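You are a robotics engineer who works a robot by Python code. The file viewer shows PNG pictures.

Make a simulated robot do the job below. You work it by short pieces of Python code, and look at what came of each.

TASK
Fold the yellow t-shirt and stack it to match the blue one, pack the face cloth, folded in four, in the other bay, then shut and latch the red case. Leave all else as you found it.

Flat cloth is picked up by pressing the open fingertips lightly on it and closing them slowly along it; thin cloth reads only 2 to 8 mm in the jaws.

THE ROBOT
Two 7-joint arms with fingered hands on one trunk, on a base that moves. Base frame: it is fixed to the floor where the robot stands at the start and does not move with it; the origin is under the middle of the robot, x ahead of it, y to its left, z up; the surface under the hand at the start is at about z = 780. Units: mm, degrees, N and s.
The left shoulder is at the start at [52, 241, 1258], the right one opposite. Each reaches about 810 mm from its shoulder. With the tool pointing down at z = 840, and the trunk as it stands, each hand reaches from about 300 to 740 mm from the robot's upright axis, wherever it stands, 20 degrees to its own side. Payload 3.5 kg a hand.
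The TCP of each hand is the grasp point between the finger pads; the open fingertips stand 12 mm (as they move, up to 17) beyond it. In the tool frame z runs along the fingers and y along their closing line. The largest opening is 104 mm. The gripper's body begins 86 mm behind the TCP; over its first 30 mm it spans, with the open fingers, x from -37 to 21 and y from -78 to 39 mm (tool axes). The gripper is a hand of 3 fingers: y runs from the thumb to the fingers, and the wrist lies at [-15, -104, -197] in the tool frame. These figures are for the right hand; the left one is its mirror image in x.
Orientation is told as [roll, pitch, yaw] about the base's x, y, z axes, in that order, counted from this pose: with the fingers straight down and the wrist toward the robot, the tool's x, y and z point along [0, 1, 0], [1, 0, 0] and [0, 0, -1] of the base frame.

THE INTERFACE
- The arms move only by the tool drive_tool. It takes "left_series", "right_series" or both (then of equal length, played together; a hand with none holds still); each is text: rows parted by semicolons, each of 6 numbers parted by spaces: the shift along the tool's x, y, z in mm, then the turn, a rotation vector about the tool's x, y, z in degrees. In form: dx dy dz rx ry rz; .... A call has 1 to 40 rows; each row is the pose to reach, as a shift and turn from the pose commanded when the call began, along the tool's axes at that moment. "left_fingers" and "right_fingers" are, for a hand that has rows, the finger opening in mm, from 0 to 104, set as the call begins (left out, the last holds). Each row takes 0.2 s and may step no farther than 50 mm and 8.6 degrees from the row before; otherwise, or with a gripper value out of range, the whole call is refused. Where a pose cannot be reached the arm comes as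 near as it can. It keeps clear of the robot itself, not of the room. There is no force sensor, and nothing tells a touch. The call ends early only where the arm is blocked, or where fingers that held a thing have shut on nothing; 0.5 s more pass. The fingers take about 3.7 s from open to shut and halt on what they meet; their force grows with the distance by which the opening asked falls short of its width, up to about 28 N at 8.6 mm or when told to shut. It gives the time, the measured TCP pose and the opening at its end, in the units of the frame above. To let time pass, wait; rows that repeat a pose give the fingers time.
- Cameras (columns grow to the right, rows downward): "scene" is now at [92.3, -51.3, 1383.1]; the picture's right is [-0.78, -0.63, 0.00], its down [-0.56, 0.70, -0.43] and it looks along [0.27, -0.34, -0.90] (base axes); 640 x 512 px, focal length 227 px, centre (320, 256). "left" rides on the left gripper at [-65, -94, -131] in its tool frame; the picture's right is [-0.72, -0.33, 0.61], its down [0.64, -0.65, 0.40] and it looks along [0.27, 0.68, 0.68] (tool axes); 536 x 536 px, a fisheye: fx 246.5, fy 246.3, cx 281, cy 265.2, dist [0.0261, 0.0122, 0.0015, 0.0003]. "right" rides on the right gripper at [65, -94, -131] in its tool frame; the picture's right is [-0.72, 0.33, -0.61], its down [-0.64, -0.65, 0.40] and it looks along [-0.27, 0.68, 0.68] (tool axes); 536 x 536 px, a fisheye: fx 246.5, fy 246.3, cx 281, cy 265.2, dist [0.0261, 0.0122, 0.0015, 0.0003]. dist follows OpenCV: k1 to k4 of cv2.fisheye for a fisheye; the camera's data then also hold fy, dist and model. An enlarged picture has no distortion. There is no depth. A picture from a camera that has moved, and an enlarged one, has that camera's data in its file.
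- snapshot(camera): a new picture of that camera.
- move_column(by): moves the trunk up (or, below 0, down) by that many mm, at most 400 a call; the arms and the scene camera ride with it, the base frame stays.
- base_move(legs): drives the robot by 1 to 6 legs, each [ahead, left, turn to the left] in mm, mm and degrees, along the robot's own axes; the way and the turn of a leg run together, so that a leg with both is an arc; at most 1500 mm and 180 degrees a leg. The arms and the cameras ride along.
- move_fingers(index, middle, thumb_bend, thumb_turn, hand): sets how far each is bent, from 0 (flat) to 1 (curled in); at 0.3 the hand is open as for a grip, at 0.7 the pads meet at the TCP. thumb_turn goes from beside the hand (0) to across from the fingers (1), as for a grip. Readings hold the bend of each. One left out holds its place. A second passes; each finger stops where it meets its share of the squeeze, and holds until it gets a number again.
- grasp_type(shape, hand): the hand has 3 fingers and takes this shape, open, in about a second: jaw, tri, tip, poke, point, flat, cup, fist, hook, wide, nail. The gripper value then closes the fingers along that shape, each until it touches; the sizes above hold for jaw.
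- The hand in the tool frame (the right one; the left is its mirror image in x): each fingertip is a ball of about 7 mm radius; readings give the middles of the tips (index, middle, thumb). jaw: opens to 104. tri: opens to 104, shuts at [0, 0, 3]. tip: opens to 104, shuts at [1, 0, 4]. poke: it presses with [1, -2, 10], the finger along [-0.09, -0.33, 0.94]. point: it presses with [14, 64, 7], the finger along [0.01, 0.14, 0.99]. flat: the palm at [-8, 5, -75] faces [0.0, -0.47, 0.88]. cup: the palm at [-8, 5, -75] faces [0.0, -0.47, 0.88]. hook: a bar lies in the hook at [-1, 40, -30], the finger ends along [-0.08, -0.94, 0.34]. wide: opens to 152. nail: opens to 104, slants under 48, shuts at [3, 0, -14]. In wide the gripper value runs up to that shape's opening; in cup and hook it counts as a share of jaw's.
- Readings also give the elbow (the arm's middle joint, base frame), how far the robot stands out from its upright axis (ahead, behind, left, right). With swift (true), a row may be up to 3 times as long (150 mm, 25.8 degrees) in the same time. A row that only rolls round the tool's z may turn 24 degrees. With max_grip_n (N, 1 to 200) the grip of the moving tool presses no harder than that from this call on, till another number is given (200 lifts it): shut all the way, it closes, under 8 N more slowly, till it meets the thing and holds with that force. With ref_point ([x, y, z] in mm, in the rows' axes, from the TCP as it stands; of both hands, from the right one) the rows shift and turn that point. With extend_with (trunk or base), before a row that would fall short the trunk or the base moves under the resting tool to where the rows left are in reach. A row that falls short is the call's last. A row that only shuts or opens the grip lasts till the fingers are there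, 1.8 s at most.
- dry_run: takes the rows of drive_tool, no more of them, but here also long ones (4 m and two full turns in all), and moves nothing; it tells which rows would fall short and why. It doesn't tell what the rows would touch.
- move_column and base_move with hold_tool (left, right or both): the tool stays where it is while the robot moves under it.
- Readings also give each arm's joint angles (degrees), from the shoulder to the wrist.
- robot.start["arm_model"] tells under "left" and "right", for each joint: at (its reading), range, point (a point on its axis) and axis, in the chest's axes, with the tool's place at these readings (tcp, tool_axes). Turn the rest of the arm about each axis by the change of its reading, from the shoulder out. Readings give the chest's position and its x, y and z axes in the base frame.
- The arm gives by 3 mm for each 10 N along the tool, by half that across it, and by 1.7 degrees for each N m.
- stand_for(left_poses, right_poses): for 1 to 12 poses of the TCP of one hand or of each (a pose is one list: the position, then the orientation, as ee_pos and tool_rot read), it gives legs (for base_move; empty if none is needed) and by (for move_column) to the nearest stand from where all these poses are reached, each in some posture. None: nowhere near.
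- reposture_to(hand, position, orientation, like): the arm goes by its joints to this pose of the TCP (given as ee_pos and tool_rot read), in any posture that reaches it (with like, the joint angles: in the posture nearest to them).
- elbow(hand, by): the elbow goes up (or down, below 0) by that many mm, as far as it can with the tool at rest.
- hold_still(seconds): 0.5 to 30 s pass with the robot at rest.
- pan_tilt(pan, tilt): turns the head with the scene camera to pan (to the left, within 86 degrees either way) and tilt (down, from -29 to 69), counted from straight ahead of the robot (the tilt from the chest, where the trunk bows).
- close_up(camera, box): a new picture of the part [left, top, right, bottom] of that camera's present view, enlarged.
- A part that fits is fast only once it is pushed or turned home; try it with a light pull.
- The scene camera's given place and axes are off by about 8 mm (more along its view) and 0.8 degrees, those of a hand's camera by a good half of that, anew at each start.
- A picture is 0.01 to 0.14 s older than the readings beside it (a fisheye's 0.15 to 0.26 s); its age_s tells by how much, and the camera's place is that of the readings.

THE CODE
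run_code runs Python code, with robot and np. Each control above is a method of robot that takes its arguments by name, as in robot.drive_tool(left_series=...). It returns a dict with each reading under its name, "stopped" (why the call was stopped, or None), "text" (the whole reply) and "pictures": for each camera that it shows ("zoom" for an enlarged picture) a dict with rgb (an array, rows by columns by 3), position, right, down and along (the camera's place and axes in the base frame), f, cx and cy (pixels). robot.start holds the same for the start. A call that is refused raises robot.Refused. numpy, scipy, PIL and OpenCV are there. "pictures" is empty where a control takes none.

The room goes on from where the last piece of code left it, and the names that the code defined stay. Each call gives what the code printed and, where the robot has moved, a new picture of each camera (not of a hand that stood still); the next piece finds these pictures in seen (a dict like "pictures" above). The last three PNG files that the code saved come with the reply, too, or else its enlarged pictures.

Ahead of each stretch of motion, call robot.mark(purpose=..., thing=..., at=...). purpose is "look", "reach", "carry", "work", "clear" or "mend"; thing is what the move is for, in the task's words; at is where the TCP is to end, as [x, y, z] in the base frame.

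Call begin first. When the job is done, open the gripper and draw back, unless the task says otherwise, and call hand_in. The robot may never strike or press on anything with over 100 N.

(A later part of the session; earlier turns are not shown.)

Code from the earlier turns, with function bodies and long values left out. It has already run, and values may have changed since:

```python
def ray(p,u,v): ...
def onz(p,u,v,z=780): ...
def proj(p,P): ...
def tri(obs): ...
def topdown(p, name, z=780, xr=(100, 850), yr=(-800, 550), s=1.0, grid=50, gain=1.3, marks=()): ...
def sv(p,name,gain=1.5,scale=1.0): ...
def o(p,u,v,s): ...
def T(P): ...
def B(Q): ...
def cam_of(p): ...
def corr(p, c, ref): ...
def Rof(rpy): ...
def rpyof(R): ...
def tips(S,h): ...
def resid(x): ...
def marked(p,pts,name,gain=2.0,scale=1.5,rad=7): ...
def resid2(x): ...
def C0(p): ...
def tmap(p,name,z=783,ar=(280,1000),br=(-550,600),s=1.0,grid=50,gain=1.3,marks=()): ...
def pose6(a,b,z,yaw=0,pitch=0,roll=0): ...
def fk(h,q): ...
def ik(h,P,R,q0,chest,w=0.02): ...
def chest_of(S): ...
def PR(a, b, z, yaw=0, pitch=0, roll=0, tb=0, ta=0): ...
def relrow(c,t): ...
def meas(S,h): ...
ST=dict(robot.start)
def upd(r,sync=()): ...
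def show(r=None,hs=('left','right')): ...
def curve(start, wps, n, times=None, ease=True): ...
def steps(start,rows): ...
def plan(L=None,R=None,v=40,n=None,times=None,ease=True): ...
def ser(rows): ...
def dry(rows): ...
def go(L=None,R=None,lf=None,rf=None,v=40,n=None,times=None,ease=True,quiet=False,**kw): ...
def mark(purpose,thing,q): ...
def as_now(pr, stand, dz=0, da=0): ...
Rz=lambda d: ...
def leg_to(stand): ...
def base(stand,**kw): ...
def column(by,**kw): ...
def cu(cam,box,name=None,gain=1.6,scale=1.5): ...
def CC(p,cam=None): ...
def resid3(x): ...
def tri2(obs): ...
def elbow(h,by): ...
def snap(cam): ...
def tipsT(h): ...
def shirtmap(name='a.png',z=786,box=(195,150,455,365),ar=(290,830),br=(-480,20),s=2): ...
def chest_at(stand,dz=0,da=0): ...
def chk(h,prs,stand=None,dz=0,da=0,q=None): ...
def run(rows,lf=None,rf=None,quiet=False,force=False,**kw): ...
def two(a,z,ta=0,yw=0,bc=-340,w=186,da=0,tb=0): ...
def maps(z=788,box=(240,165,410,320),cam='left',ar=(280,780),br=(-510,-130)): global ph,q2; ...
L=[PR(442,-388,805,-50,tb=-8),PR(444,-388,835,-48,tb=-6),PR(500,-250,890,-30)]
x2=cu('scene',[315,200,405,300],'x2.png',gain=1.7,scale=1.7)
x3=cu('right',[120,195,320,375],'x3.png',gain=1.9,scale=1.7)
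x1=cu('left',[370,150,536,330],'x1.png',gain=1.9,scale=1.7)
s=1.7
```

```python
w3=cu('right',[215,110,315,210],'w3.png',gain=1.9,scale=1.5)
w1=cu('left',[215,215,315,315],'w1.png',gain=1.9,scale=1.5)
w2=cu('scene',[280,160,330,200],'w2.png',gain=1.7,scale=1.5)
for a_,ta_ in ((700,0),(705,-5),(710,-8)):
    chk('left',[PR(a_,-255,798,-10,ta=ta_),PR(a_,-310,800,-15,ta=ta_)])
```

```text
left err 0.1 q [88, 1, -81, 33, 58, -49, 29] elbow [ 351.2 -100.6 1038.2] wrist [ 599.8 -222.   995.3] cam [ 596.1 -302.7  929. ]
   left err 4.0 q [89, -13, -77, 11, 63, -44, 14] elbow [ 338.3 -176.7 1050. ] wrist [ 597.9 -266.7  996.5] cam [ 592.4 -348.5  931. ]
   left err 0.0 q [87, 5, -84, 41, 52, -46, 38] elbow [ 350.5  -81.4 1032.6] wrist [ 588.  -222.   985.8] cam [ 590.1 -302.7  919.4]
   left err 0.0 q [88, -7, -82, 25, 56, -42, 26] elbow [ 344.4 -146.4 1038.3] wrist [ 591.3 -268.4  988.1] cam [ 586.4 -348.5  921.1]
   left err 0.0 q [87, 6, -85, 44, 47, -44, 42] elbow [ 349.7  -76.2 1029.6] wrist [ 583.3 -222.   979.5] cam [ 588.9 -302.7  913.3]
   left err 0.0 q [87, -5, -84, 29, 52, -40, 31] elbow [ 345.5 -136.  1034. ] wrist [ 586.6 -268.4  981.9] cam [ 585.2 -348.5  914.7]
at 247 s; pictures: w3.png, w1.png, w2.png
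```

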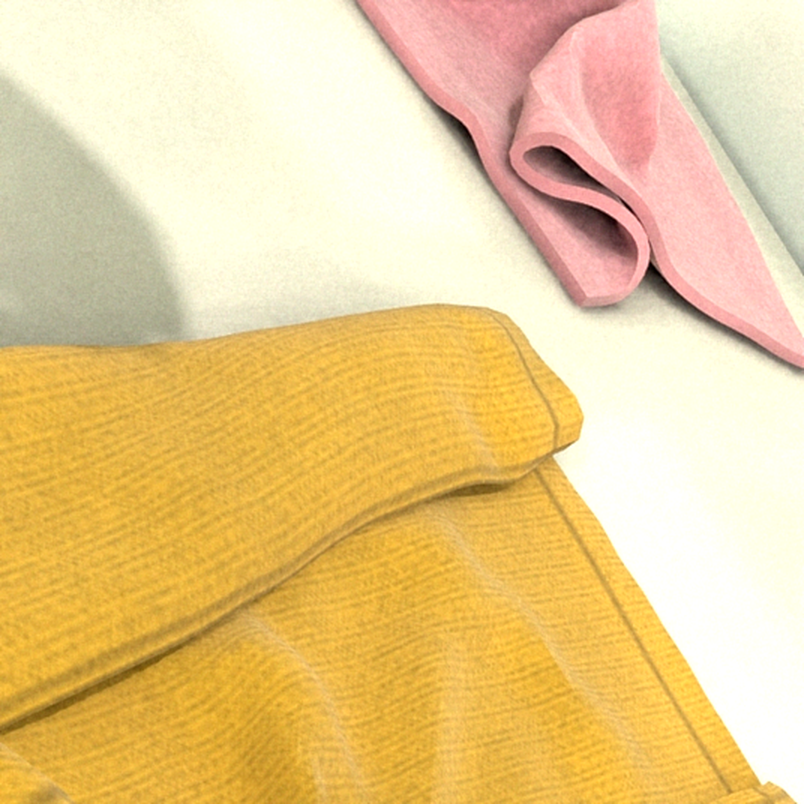

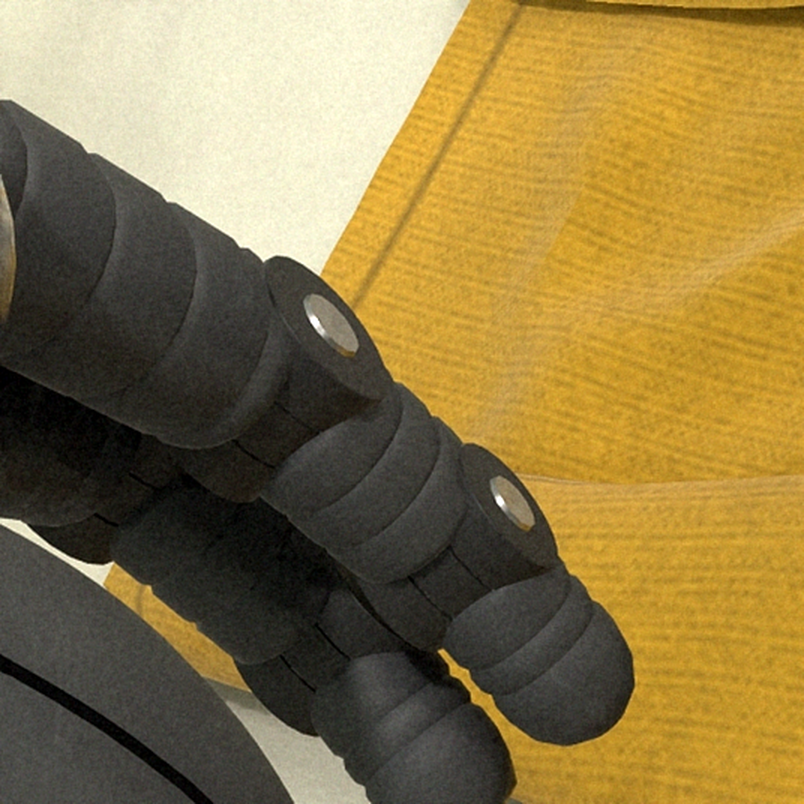

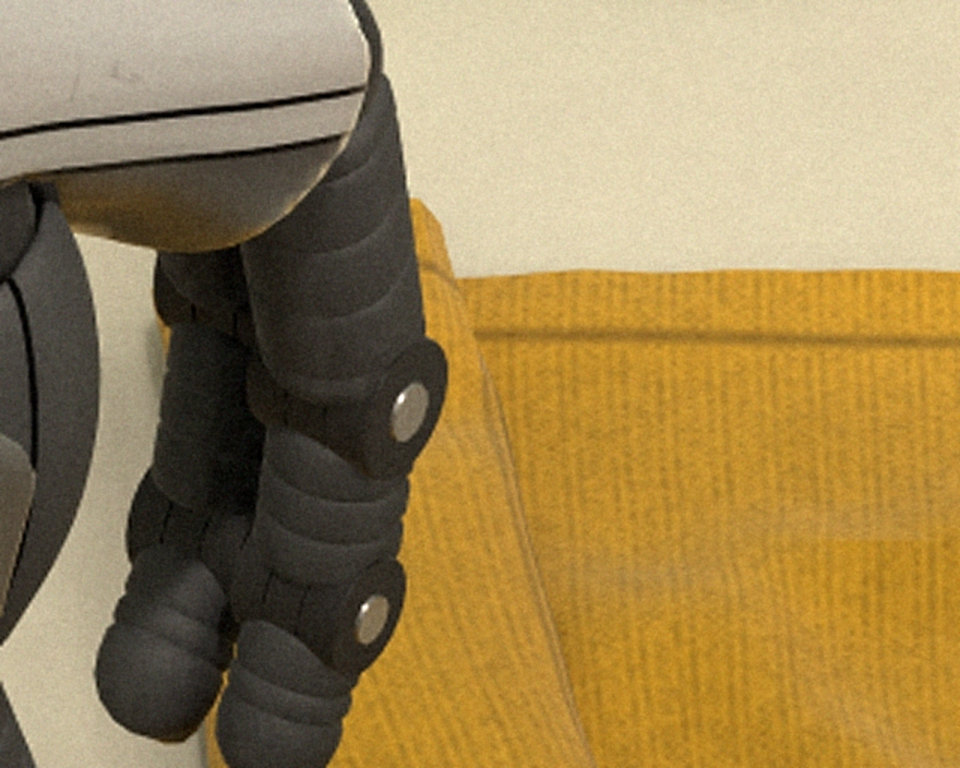

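```python
mark('mend','yellow t-shirt',(712,-252,800))
L=[PR(690,-250,850,-10,ta=-6),PR(711,-253,825,-8,ta=-6),PR(712,-253,800,-8,ta=-6)]
R=[PR(470,-422,850,25),PR(481,-411,826,25),PR(482,-410,802,25)]
go(L,R,lf=29,rf=27,v=36,times=[5,7,9])
print(tipsT('left'),tipsT('right'))
```

```text
left tcp [ 711.2 -253.2  800.4] err [-0.8 -0.2  0.4] rpyT [ 0.8 -5.9 -8.1] w 28.9 elbow [ 349.2  -87.4 1030. ] q [86, 4, -81, 39, 48, -46, 39]
right tcp [ 481.1 -410.4  802.1] err [-0.9 -0.4  0.1] rpyT [-0.1  0.1 24.8] w 27.3 elbow [ 301.3 -728.4 1044. ] q [88, 39, -94, 114, 42, -62, 62]
t 249.9 base [ -41.2 -323. ] -0.1 chest [  37.3 -320.2 1112.8] travel [-207.0, 547.0]
[[ 731.5 -262.1  798. ]
 [ 734.9 -244.8  799.2]
 [ 689.5 -251.1  794.9]] [[ 496.6 -396.5  798.1]
 [ 504.6 -410.7  797.6]
 [ 461.2 -419.9  799.1]]
at 250 s; pictures: scene, right, left
```

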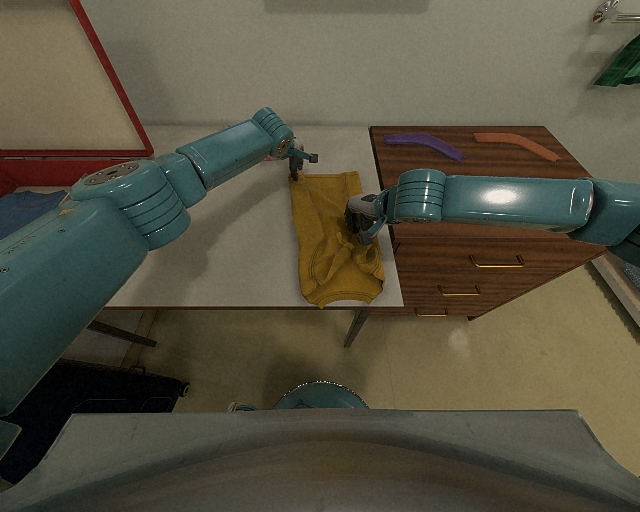

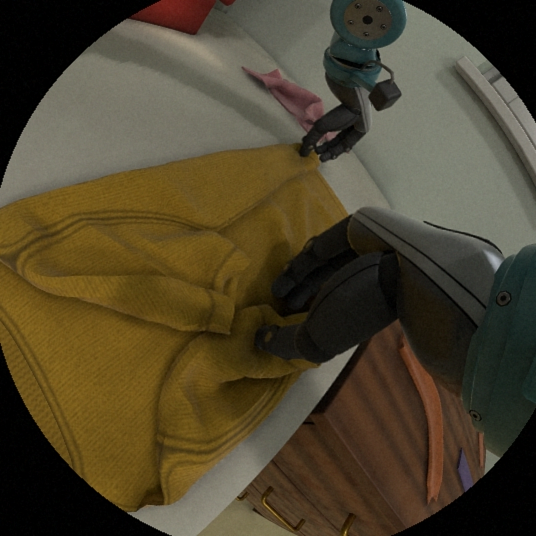

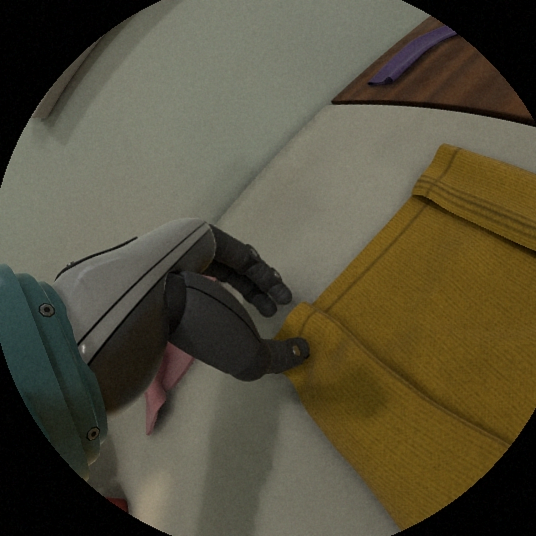

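```python
w1=cu('left',[220,240,380,400],'w1.png',gain=2.0,scale=1.5); x3=cu('right',[190,240,350,400],'x3.png',gain=2.0,scale=1.5); q2=cu('scene',[270,150,400,254],'q2.png',gain=1.7,scale=1.6)
```

```text
at 250 s; pictures: w1.png, x3.png, q2.png
```

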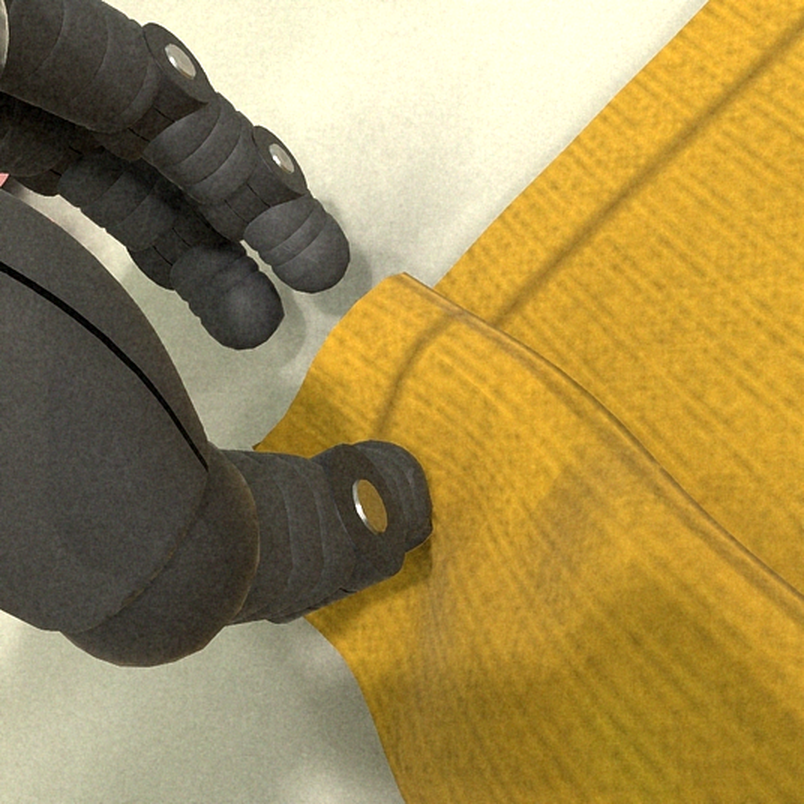

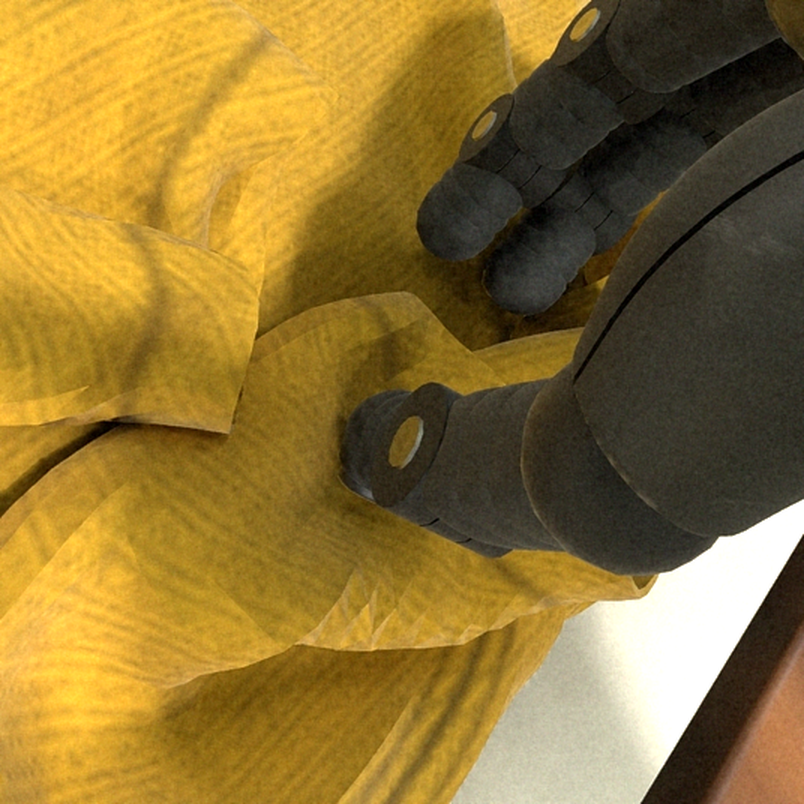

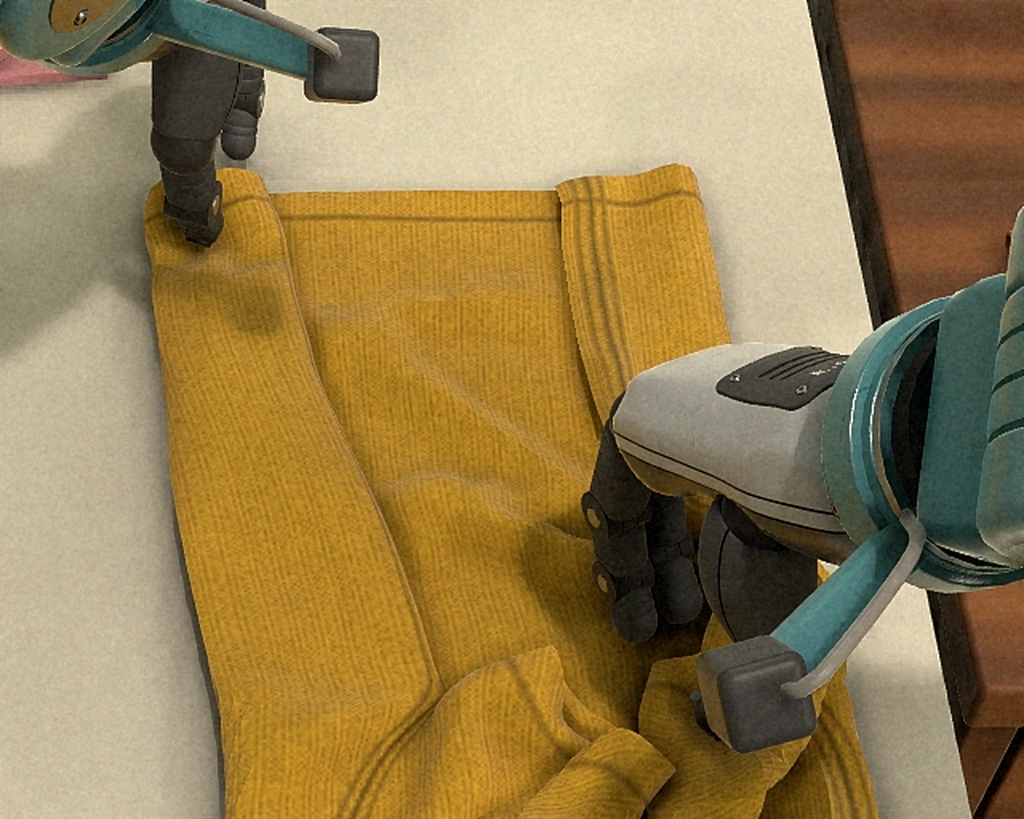

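```python
L=[PR(710,-253,797.5,-8,ta=-2),PR(701,-252,797,-8,ta=-1)]; R=[PR(481,-410,799,25),PR(473,-414,798.5,25)]
go(L,R,lf=0,rf=0,n=7,times=[1.2,7],ease=False)
go([PR(703,-258,822,-8,ta=-4)],[PR(470,-410,822,25)],n=3)
print(ST['left_fingertips'],ST['right_fingertips'])
```

```text
left tcp [ 700.3 -251.8  797.5] err [-0.7  0.2  0.5] rpyT [ 0.1 -1.1 -8. ] w 0.0 elbow [ 350.   -93.5 1033. ] q [87, 3, -79, 36, 53, -50, 34]
right tcp [ 472.1 -413.6  799.1] err [-0.9  0.4  0.6] rpyT [-0.1  0.1 24.8] w 0.0 elbow [ 296.4 -733.  1041. ] q [87, 40, -94, 116, 41, -62, 63]
t 252.0 base [ -41.2 -323. ] -0.1 chest [  37.2 -320.1 1112.8] travel [-207.0, 547.0]
left tcp [ 702.1 -258.   822.9] err [-0.9 -0.   0.9] rpyT [ 0.5 -3.9 -8. ] w 0.0 elbow [ 352.   -79.3 1040. ] q [88, 5, -80, 44, 49, -52, 39]
right tcp [ 468.9 -410.1  822. ] err [-1.1 -0.1  0. ] rpyT [-0.1  0.1 24.8] w 0.0 elbow [ 299.6 -733.1 1051. ] q [89, 40, -93, 118, 44, -65, 63]
t 253.1 base [ -41.2 -323. ] -0.1 chest [  37.3 -320.3 1112.8] travel [-207.0, 547.0]
[[-6.6, 2.3, 3.9], [10.8, -1.2, 3.2], [-0.5, -7.2, 4.2]] [[6.2, 0.4, 3.0], [-10.0, 2.6, 4.4], [-0.7, -4.8, 4.4]]
at 253 s; pictures: scene, right, left
```

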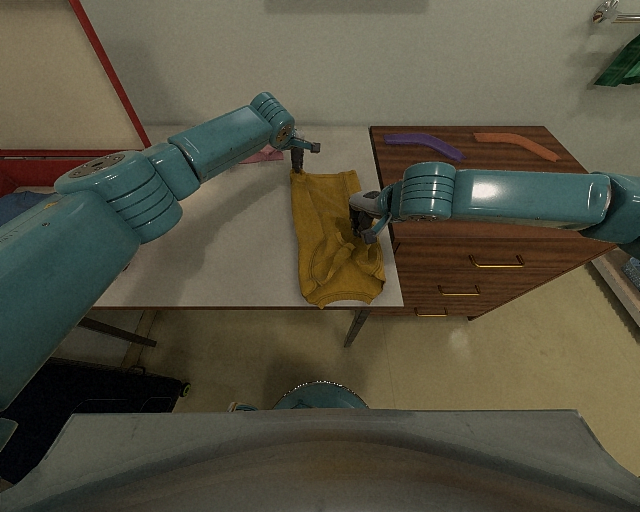

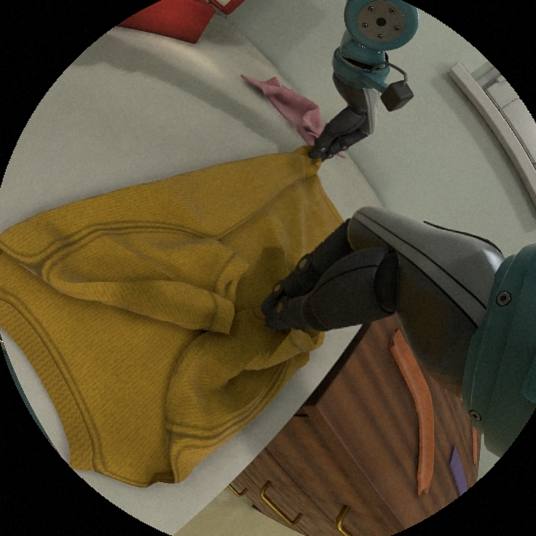

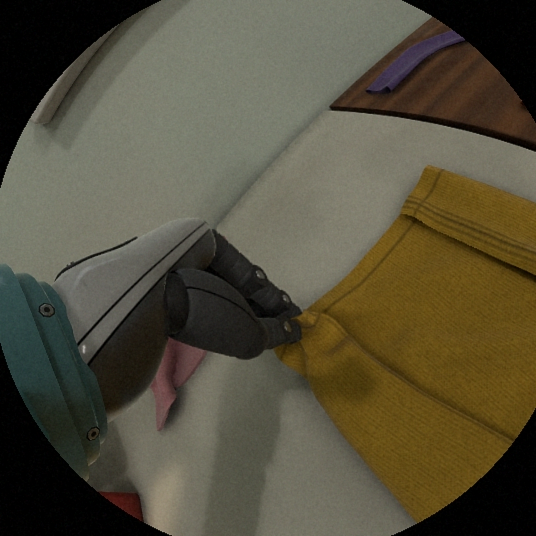

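```python
w1=cu('left',[220,200,420,400],'w1.png',gain=2.0,scale=1.5); x3=cu('right',[150,220,350,420],'x3.png',gain=2.0,scale=1.5); q2=cu('scene',[270,150,400,290],'q2.png',gain=1.7,scale=1.8)
```

```text
at 253 s; pictures: w1.png, x3.png, q2.png
```

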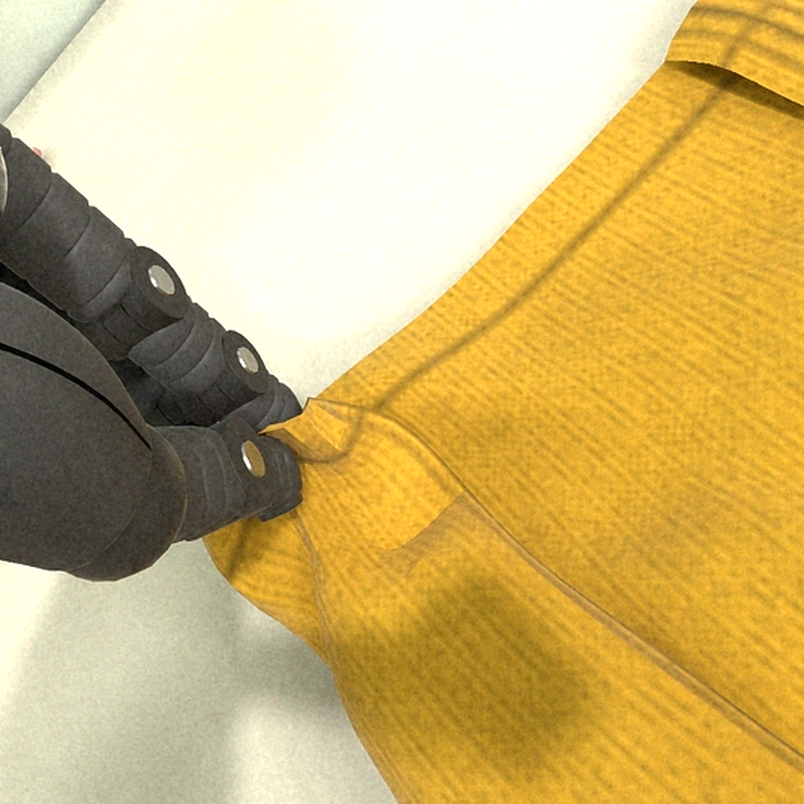

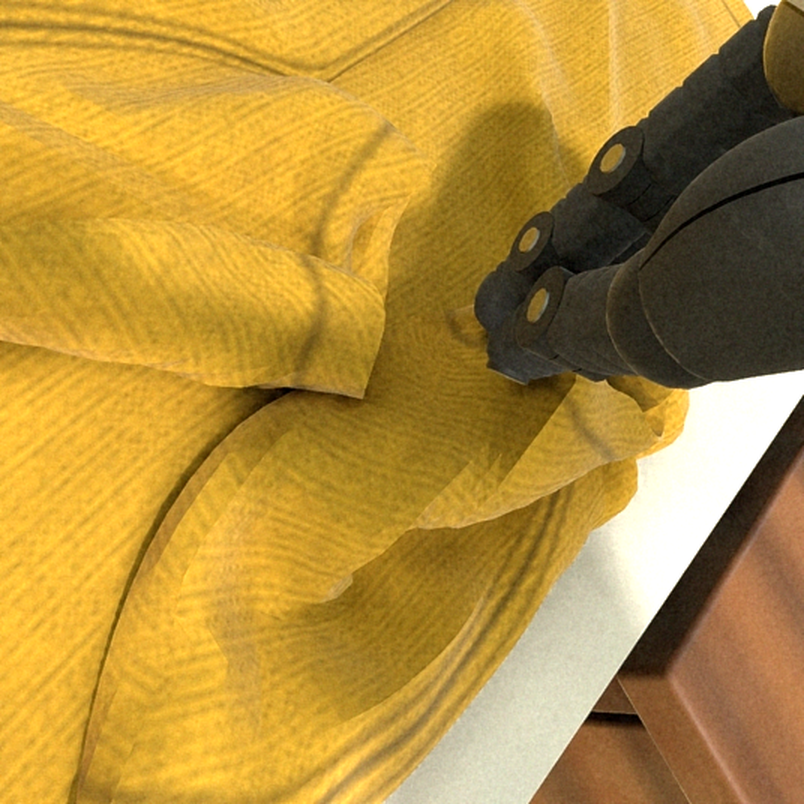

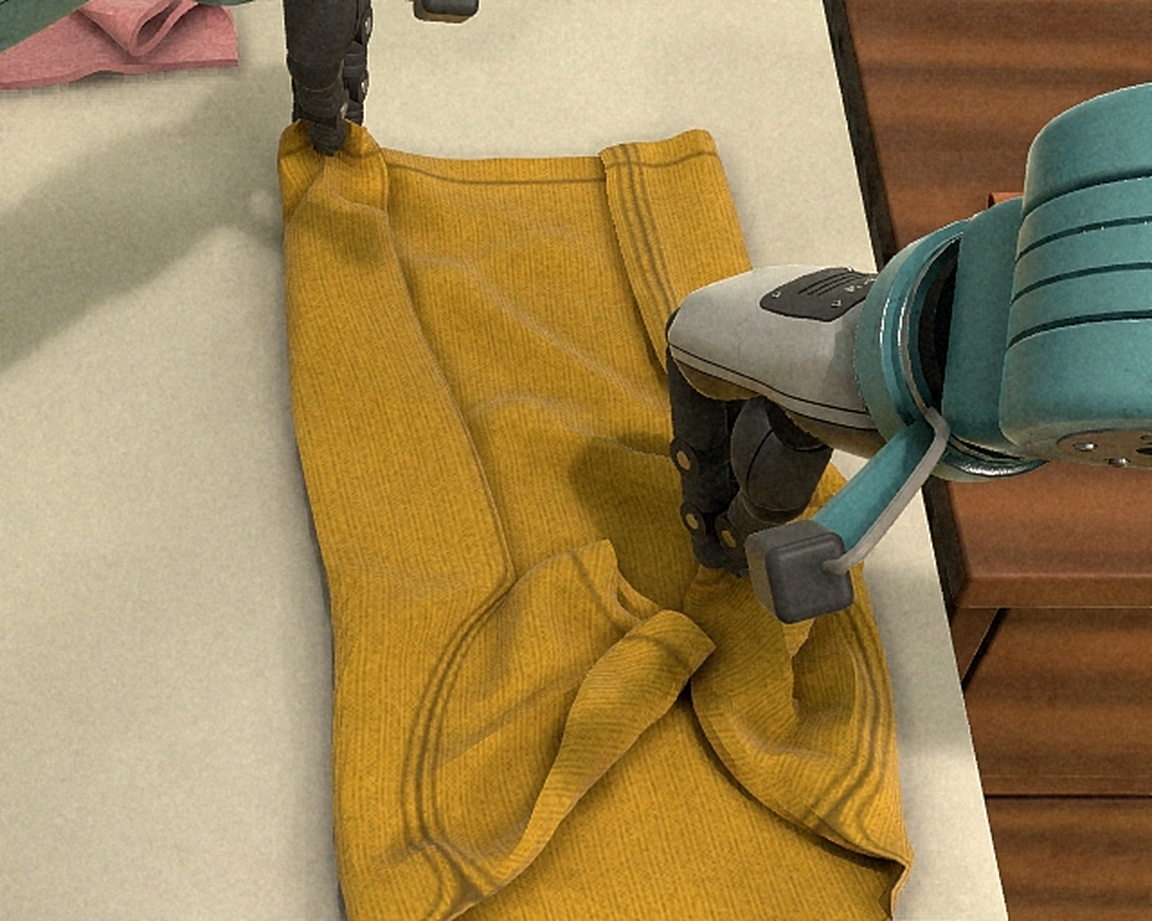

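```python
mark('mend','yellow t-shirt',(708,-305,802))
L=[PR(704,-270,840,-9,ta=-7),PR(707,-292,822,-11,ta=-7),PR(709,-307,802,-12,ta=-7,tb=-5)]
R=[PR(455,-425,855,20),PR(425,-445,875,12),PR(405,-452,880,8)]
chk('left',L)
go(L,R,rf=32,n=7)
print(ST['left_fingertips'])
```

```text
left err 0.0 q [89, 6, -80, 48, 46, -52, 43] elbow [ 352.9  -76.4 1044.2] wrist [ 580.  -238.8 1023.5] cam [ 585.8 -319.5  957.5]
   left err 0.0 q [88, 0, -80, 39, 47, -48, 39] elbow [ 350.4 -106.7 1038.8] wrist [ 584.1 -257.3 1005.6] cam [ 587.1 -337.9  939.3]
   left err 0.0 q [86, -2, -78, 33, 50, -41, 34] elbow [ 346.1 -118.7 1027.4] wrist [ 587.2 -253.5  981.8] cam [ 588.  -339.5  922.5]
left tcp [ 708.2 -307.1  801.8] err [-0.8 -0.1 -0.2] rpyT [ -3.4  -7.8 -12. ] w 0.0 elbow [ 346.6 -117.4 1029. ] q [86, -2, -80, 34, 51, -41, 35]
right tcp [ 404.4 -452.7  880.7] err [-0.6 -0.7  0.7] rpyT [-0.1 -0.1  8.2] w 32.9 elbow [ 281.8 -761.3 1076. ] q [94, 47, -89, 138, 46, -87, 84]
t 254.8 base [ -41.2 -323. ] -0.1 chest [  37.2 -320.2 1113. ] travel [-207.0, 547.0]
[[-6.6, 2.3, 3.9], [11.2, -1.8, 2.8], [-0.5, -7.2, 4.2]]
at 255 s; pictures: scene, right, left
```

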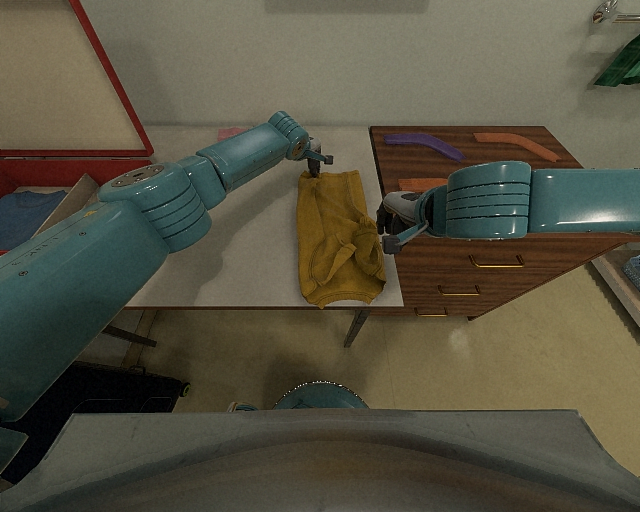

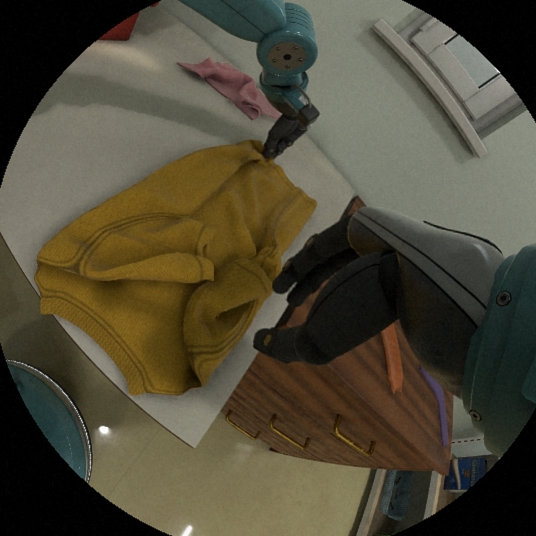

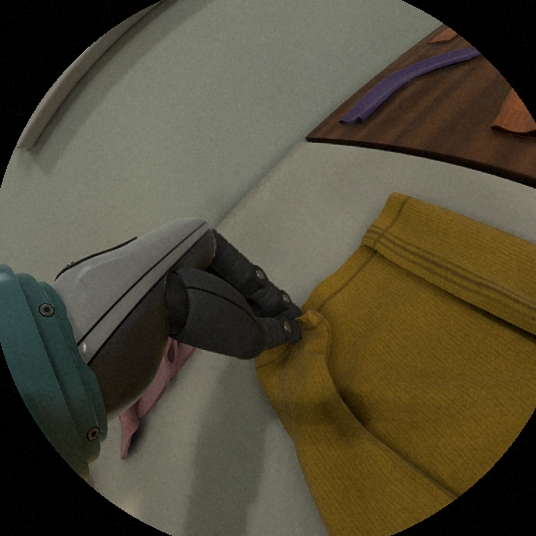

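```python
maps(z=790,box=(250,160,410,320),cam='left')
```

```text
at 255 s; pictures: q2.png, a.png, b.png
```

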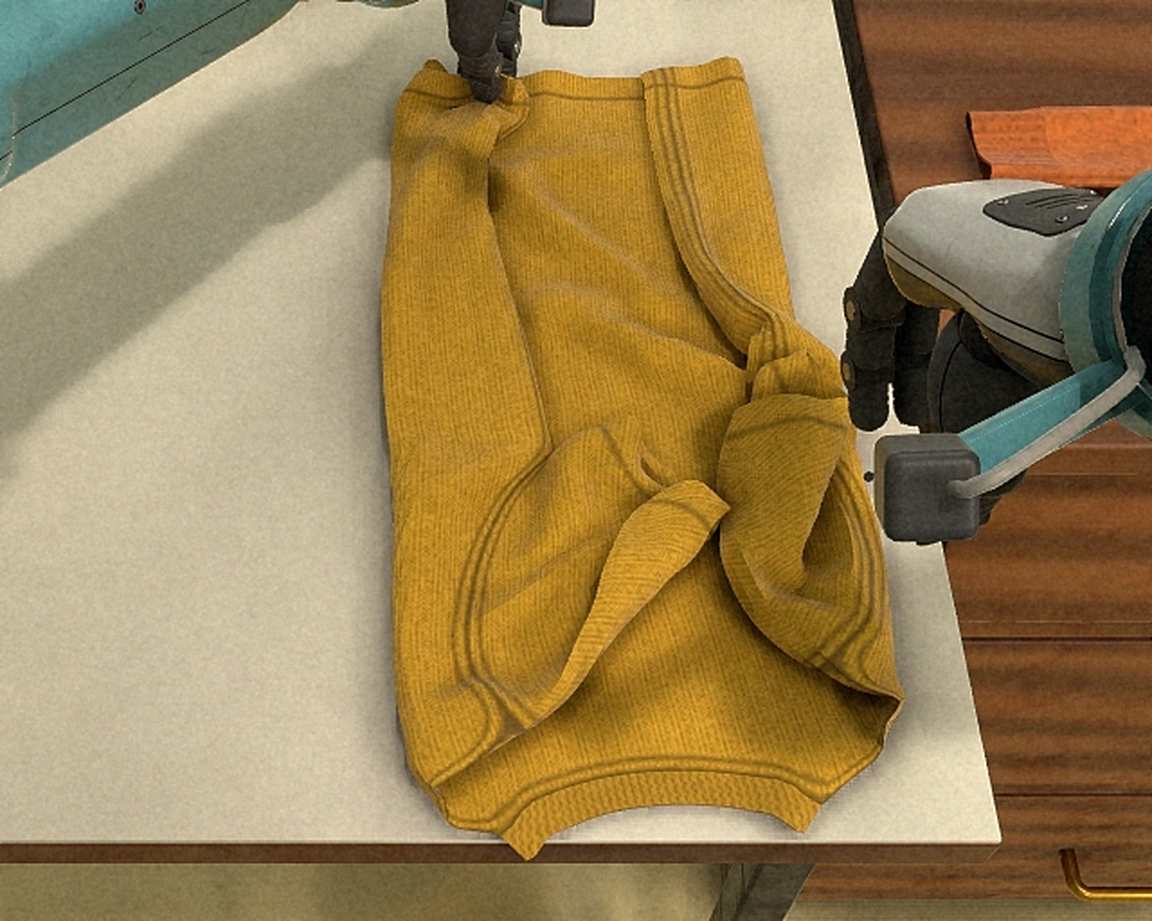

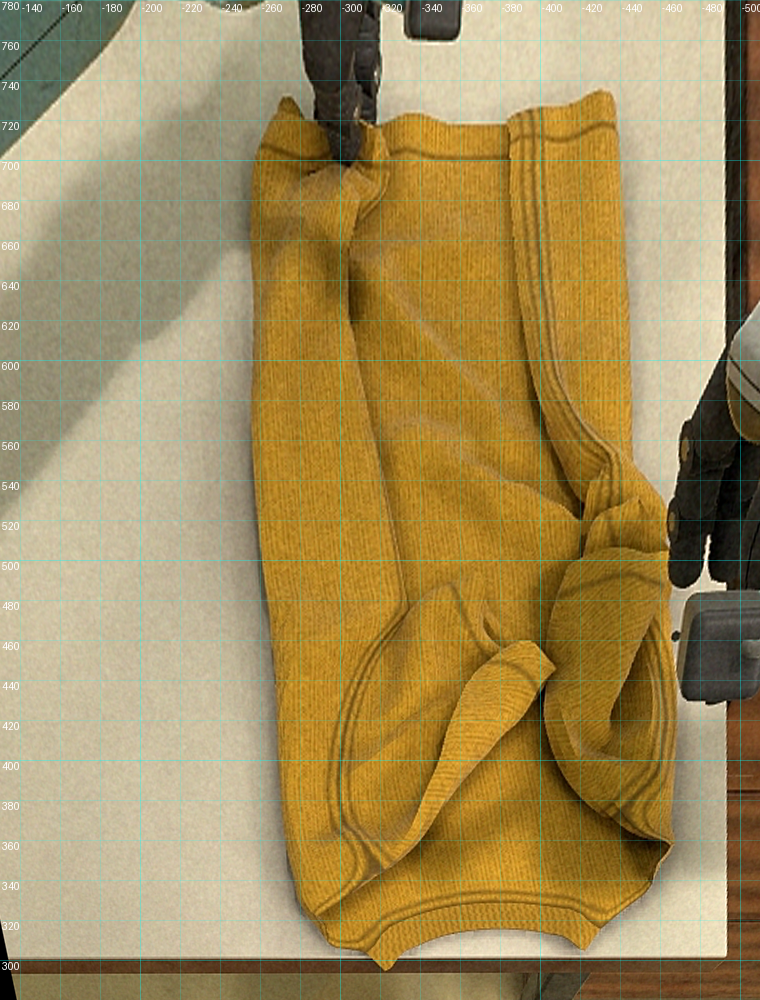

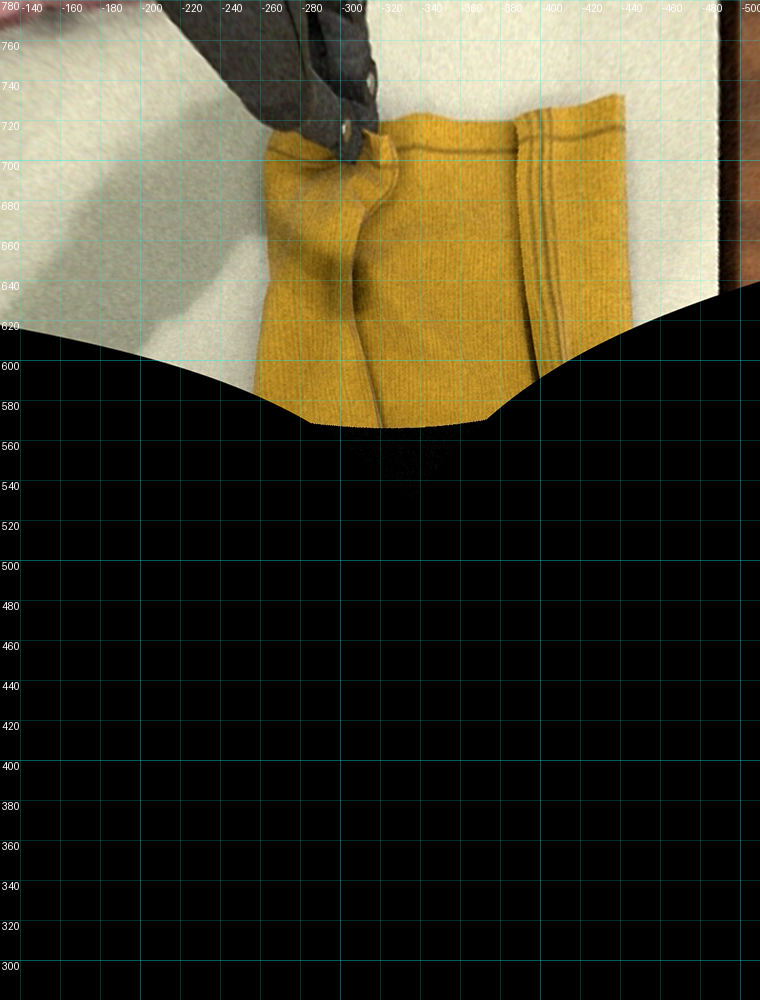

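```python
mark('mend','yellow t-shirt',(412,-419,800))
L=[PR(716,-312,800,-12,ta=-8,tb=-5),PR(723,-313,800,-12,ta=-10,tb=-5),PR(715,-310,830,-12,ta=-10),PR(600,-250,885,-12,ta=-5)]
R=[PR(408,-440,872,35),PR(411,-426,858,62),PR(412,-419,835,78),PR(412,-419,801,80)]
chk('left',L); chk('right',R)
go(L,R,lf=20,rf=38,n=14,times=[3,6,8.5,14],ease=False)
print(tipsT('right'))
```

```text
left err 0.0 q [86, -6, -79, 25, 53, -37, 31] elbow [ 343.4 -139.6 1031.2] wrist [ 591.2 -258.5  977.7] cam [ 592.9 -344.5  918.4]
   left err 0.0 q [86, -8, -79, 21, 53, -34, 29] elbow [ 341.2 -149.6 1031.6] wrist [ 592.  -259.5  973.2] cam [ 595.8 -345.5  914. ]
   left err 0.0 q [89, -3, -83, 35, 46, -45, 39] elbow [ 349.2 -124.6 1043.8] wrist [ 583.4 -273.6 1007.1] cam [ 588.4 -354.   940.7]
   left err 0.0 q [92, 25, -82, 91, 45, -69, 57] elbow [ 337.1   24.1 1059.6] wrist [ 484.3 -213.6 1072.9] cam [ 483.5 -294.  1006.3]
   right err 0.0 q [94, 53, -90, 134, 53, -64, 53] elbow [ 260.6 -782.9 1078.7] wrist [ 331.2 -512.2 1069.2] cam [ 293.7 -440.7 1003. ]
   right err 0.0 q [92, 52, -90, 124, 73, -51, 13] elbow [ 262.2 -780.6 1073.3] wrist [ 375.3 -525.3 1055.2] cam [ 309.5 -478.5  989. ]
   right err 0.0 q [89, 49, -89, 116, 87, -50, -14] elbow [ 271.3 -768.7 1058.5] wrist [ 405.1 -524.3 1032.2] cam [ 328.9 -497.4  966. ]
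   right err 0.0 q [85, 48, -91, 112, 86, -47, -19] elbow [ 271.5 -764.2 1043.1] wrist [ 408.8 -524.5  998.2] cam [ 331.7 -500.3  932. ]
Traceback (most recent call last):
  File "code159", line 5, in <module>
    go(L,R,lf=20,rf=38,n=14,times=[3,6,8.5,14],ease=False)
    ~~^^^^^^^^^^^^^^^^^^^^^^^^^^^^^^^^^^^^^^^^^^^^^^^^^^^^
  File "code12", line 46, in go
    def go(L=None,R=None,lf=None,rf=None,v=40,n=None,times=None,ease=True,quiet=False,**kw): return run(plan(L,R,v,n,times,ease),lf,rf,quiet,**kw)
                                                                                                    ~~~^^^^^^^^^^^^^^^^^^^^^^^^^^^^^^^^^^^^^^^^^^^
  File "code67", line 7, in run
    r=_run(rows,lf,rf,quiet,**kw)
  File "code12", line 41, in run
    r=robot.drive_tool(**a,**kw); upd(r)
Refused: row 1 steps farther than a row can; nothing moved
at 255 s; pictures: scene
```

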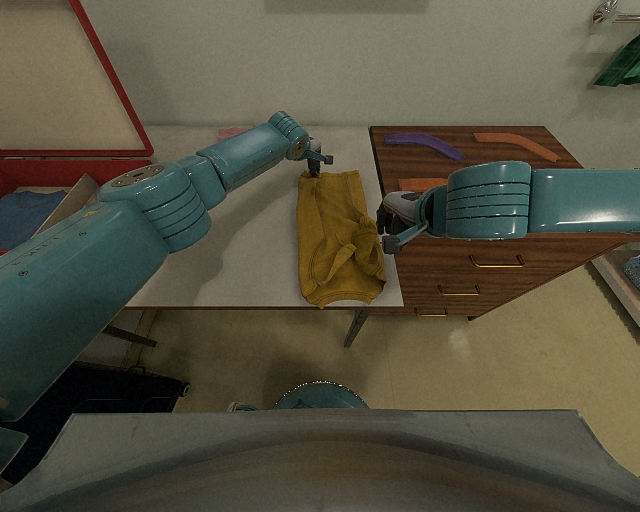

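```python
x3=cu('right',[180,220,380,420],'x3.png',gain=2.0,scale=1.5); q2=cu('scene',[270,160,410,310],'q2.png',gain=1.7,scale=1.8); x1=cu('left',[420,120,536,300],'x1.png',gain=2.0,scale=1.5)
```

```text
at 255 s; pictures: x3.png, q2.png, x1.png
```

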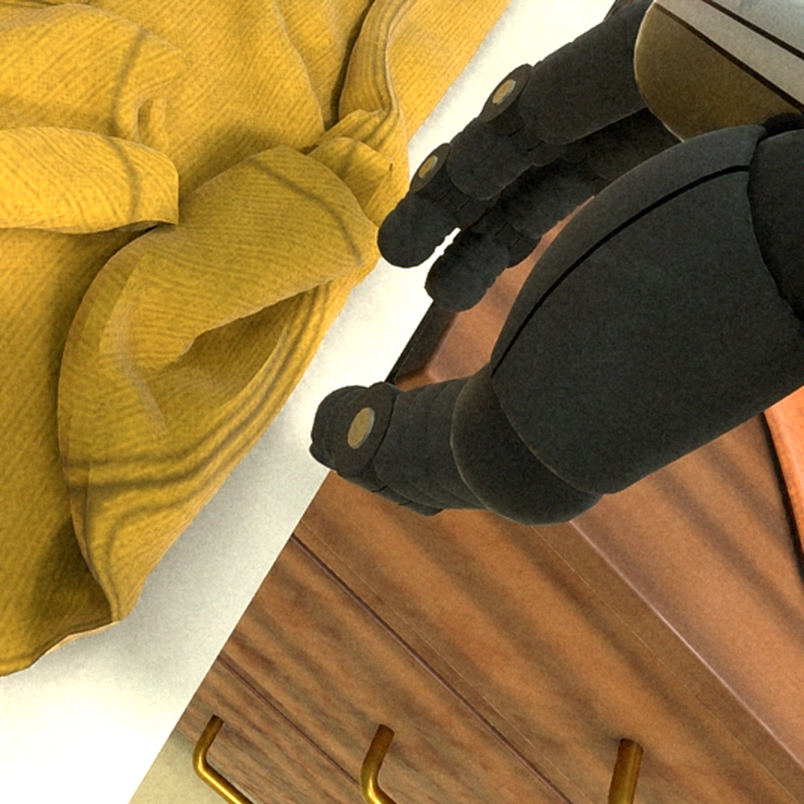

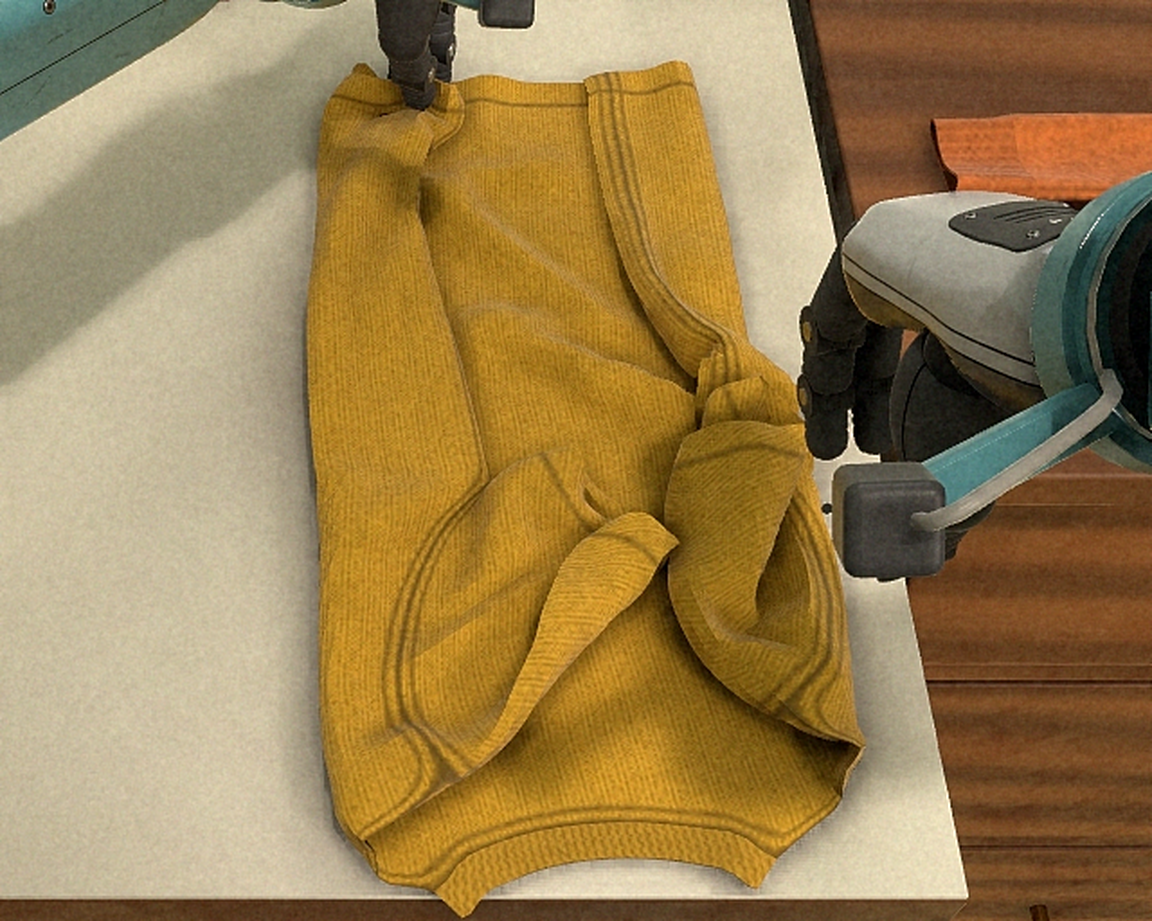

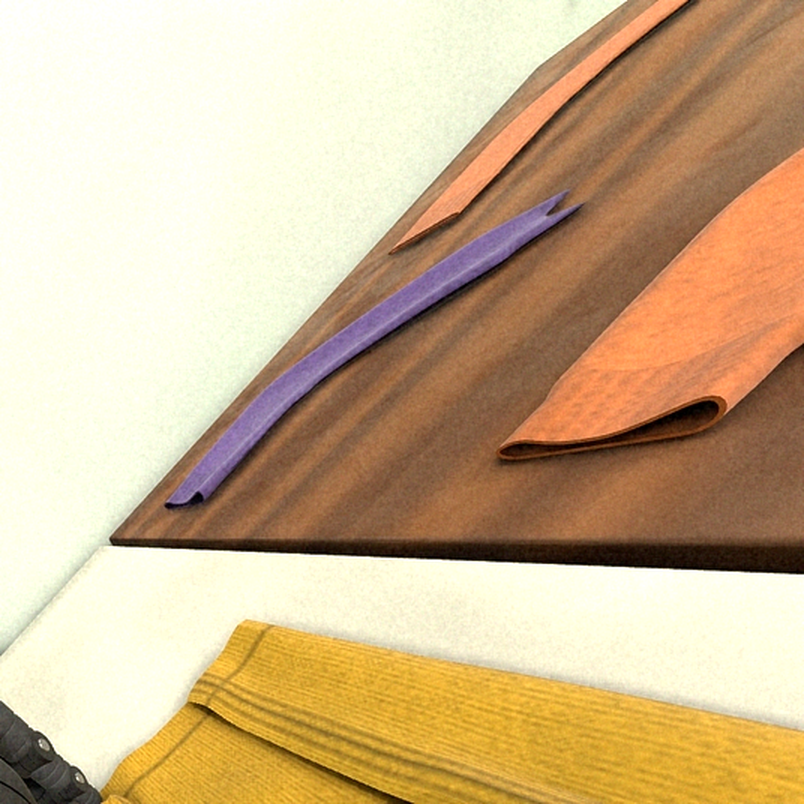

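```python
R=[PR(408,-442,874,31),PR(411,-429,862,54),PR(412,-421,842,72),PR(412,-421,800,80)]
go(L,R,lf=20,rf=38,n=14,times=[3,6,8.5,14],ease=False)
print(tipsT('right'))
```

```text
left tcp [ 599.3 -249.6  885.4] err [-0.7  0.4  0.4] rpyT [  1.1  -5.  -12. ] w 20.4 elbow [ 337.5   25.9 1064. ] q [93, 26, -83, 91, 46, -69, 58]
right tcp [ 411.3 -421.3  800.2] err [-0.7 -0.3  0.2] rpyT [ 0.2 -0.1 79.9] w 37.7 elbow [ 274.7 -765.5 1058. ] q [90, 48, -97, 113, 88, -43, -19]
t 258.2 base [ -41.2 -323. ] -0.1 chest [  37.3 -320.3 1113. ] travel [-207.0, 547.0]
[[ 410.4 -394.6  795.5]
 [ 427.3 -397.9  795.9]
 [ 405.6 -448.2  796.7]]
at 258 s; pictures: scene, right, left
```

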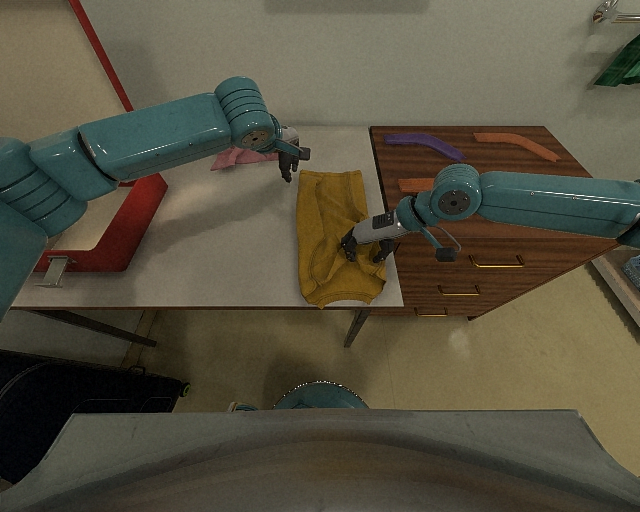

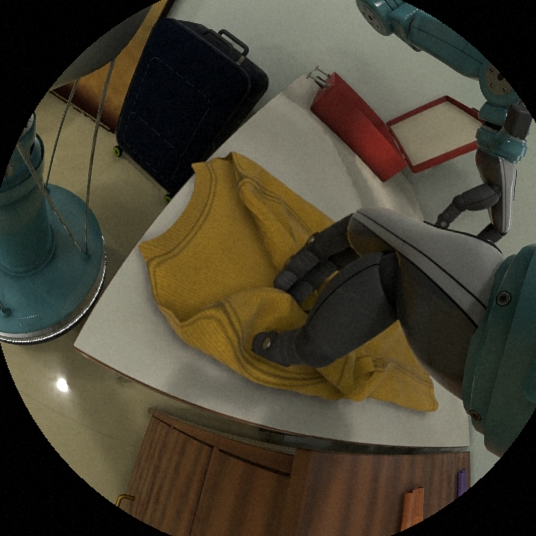

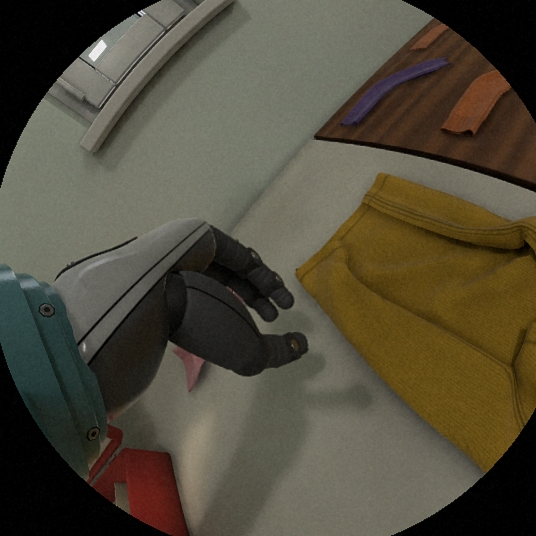

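```python
x3=cu('right',[180,220,380,420],'x3.png',gain=2.0,scale=1.5); q2=cu('scene',[270,160,410,310],'q2.png',gain=1.7,scale=1.8)
```

```text
at 258 s; pictures: x3.png, q2.png
```

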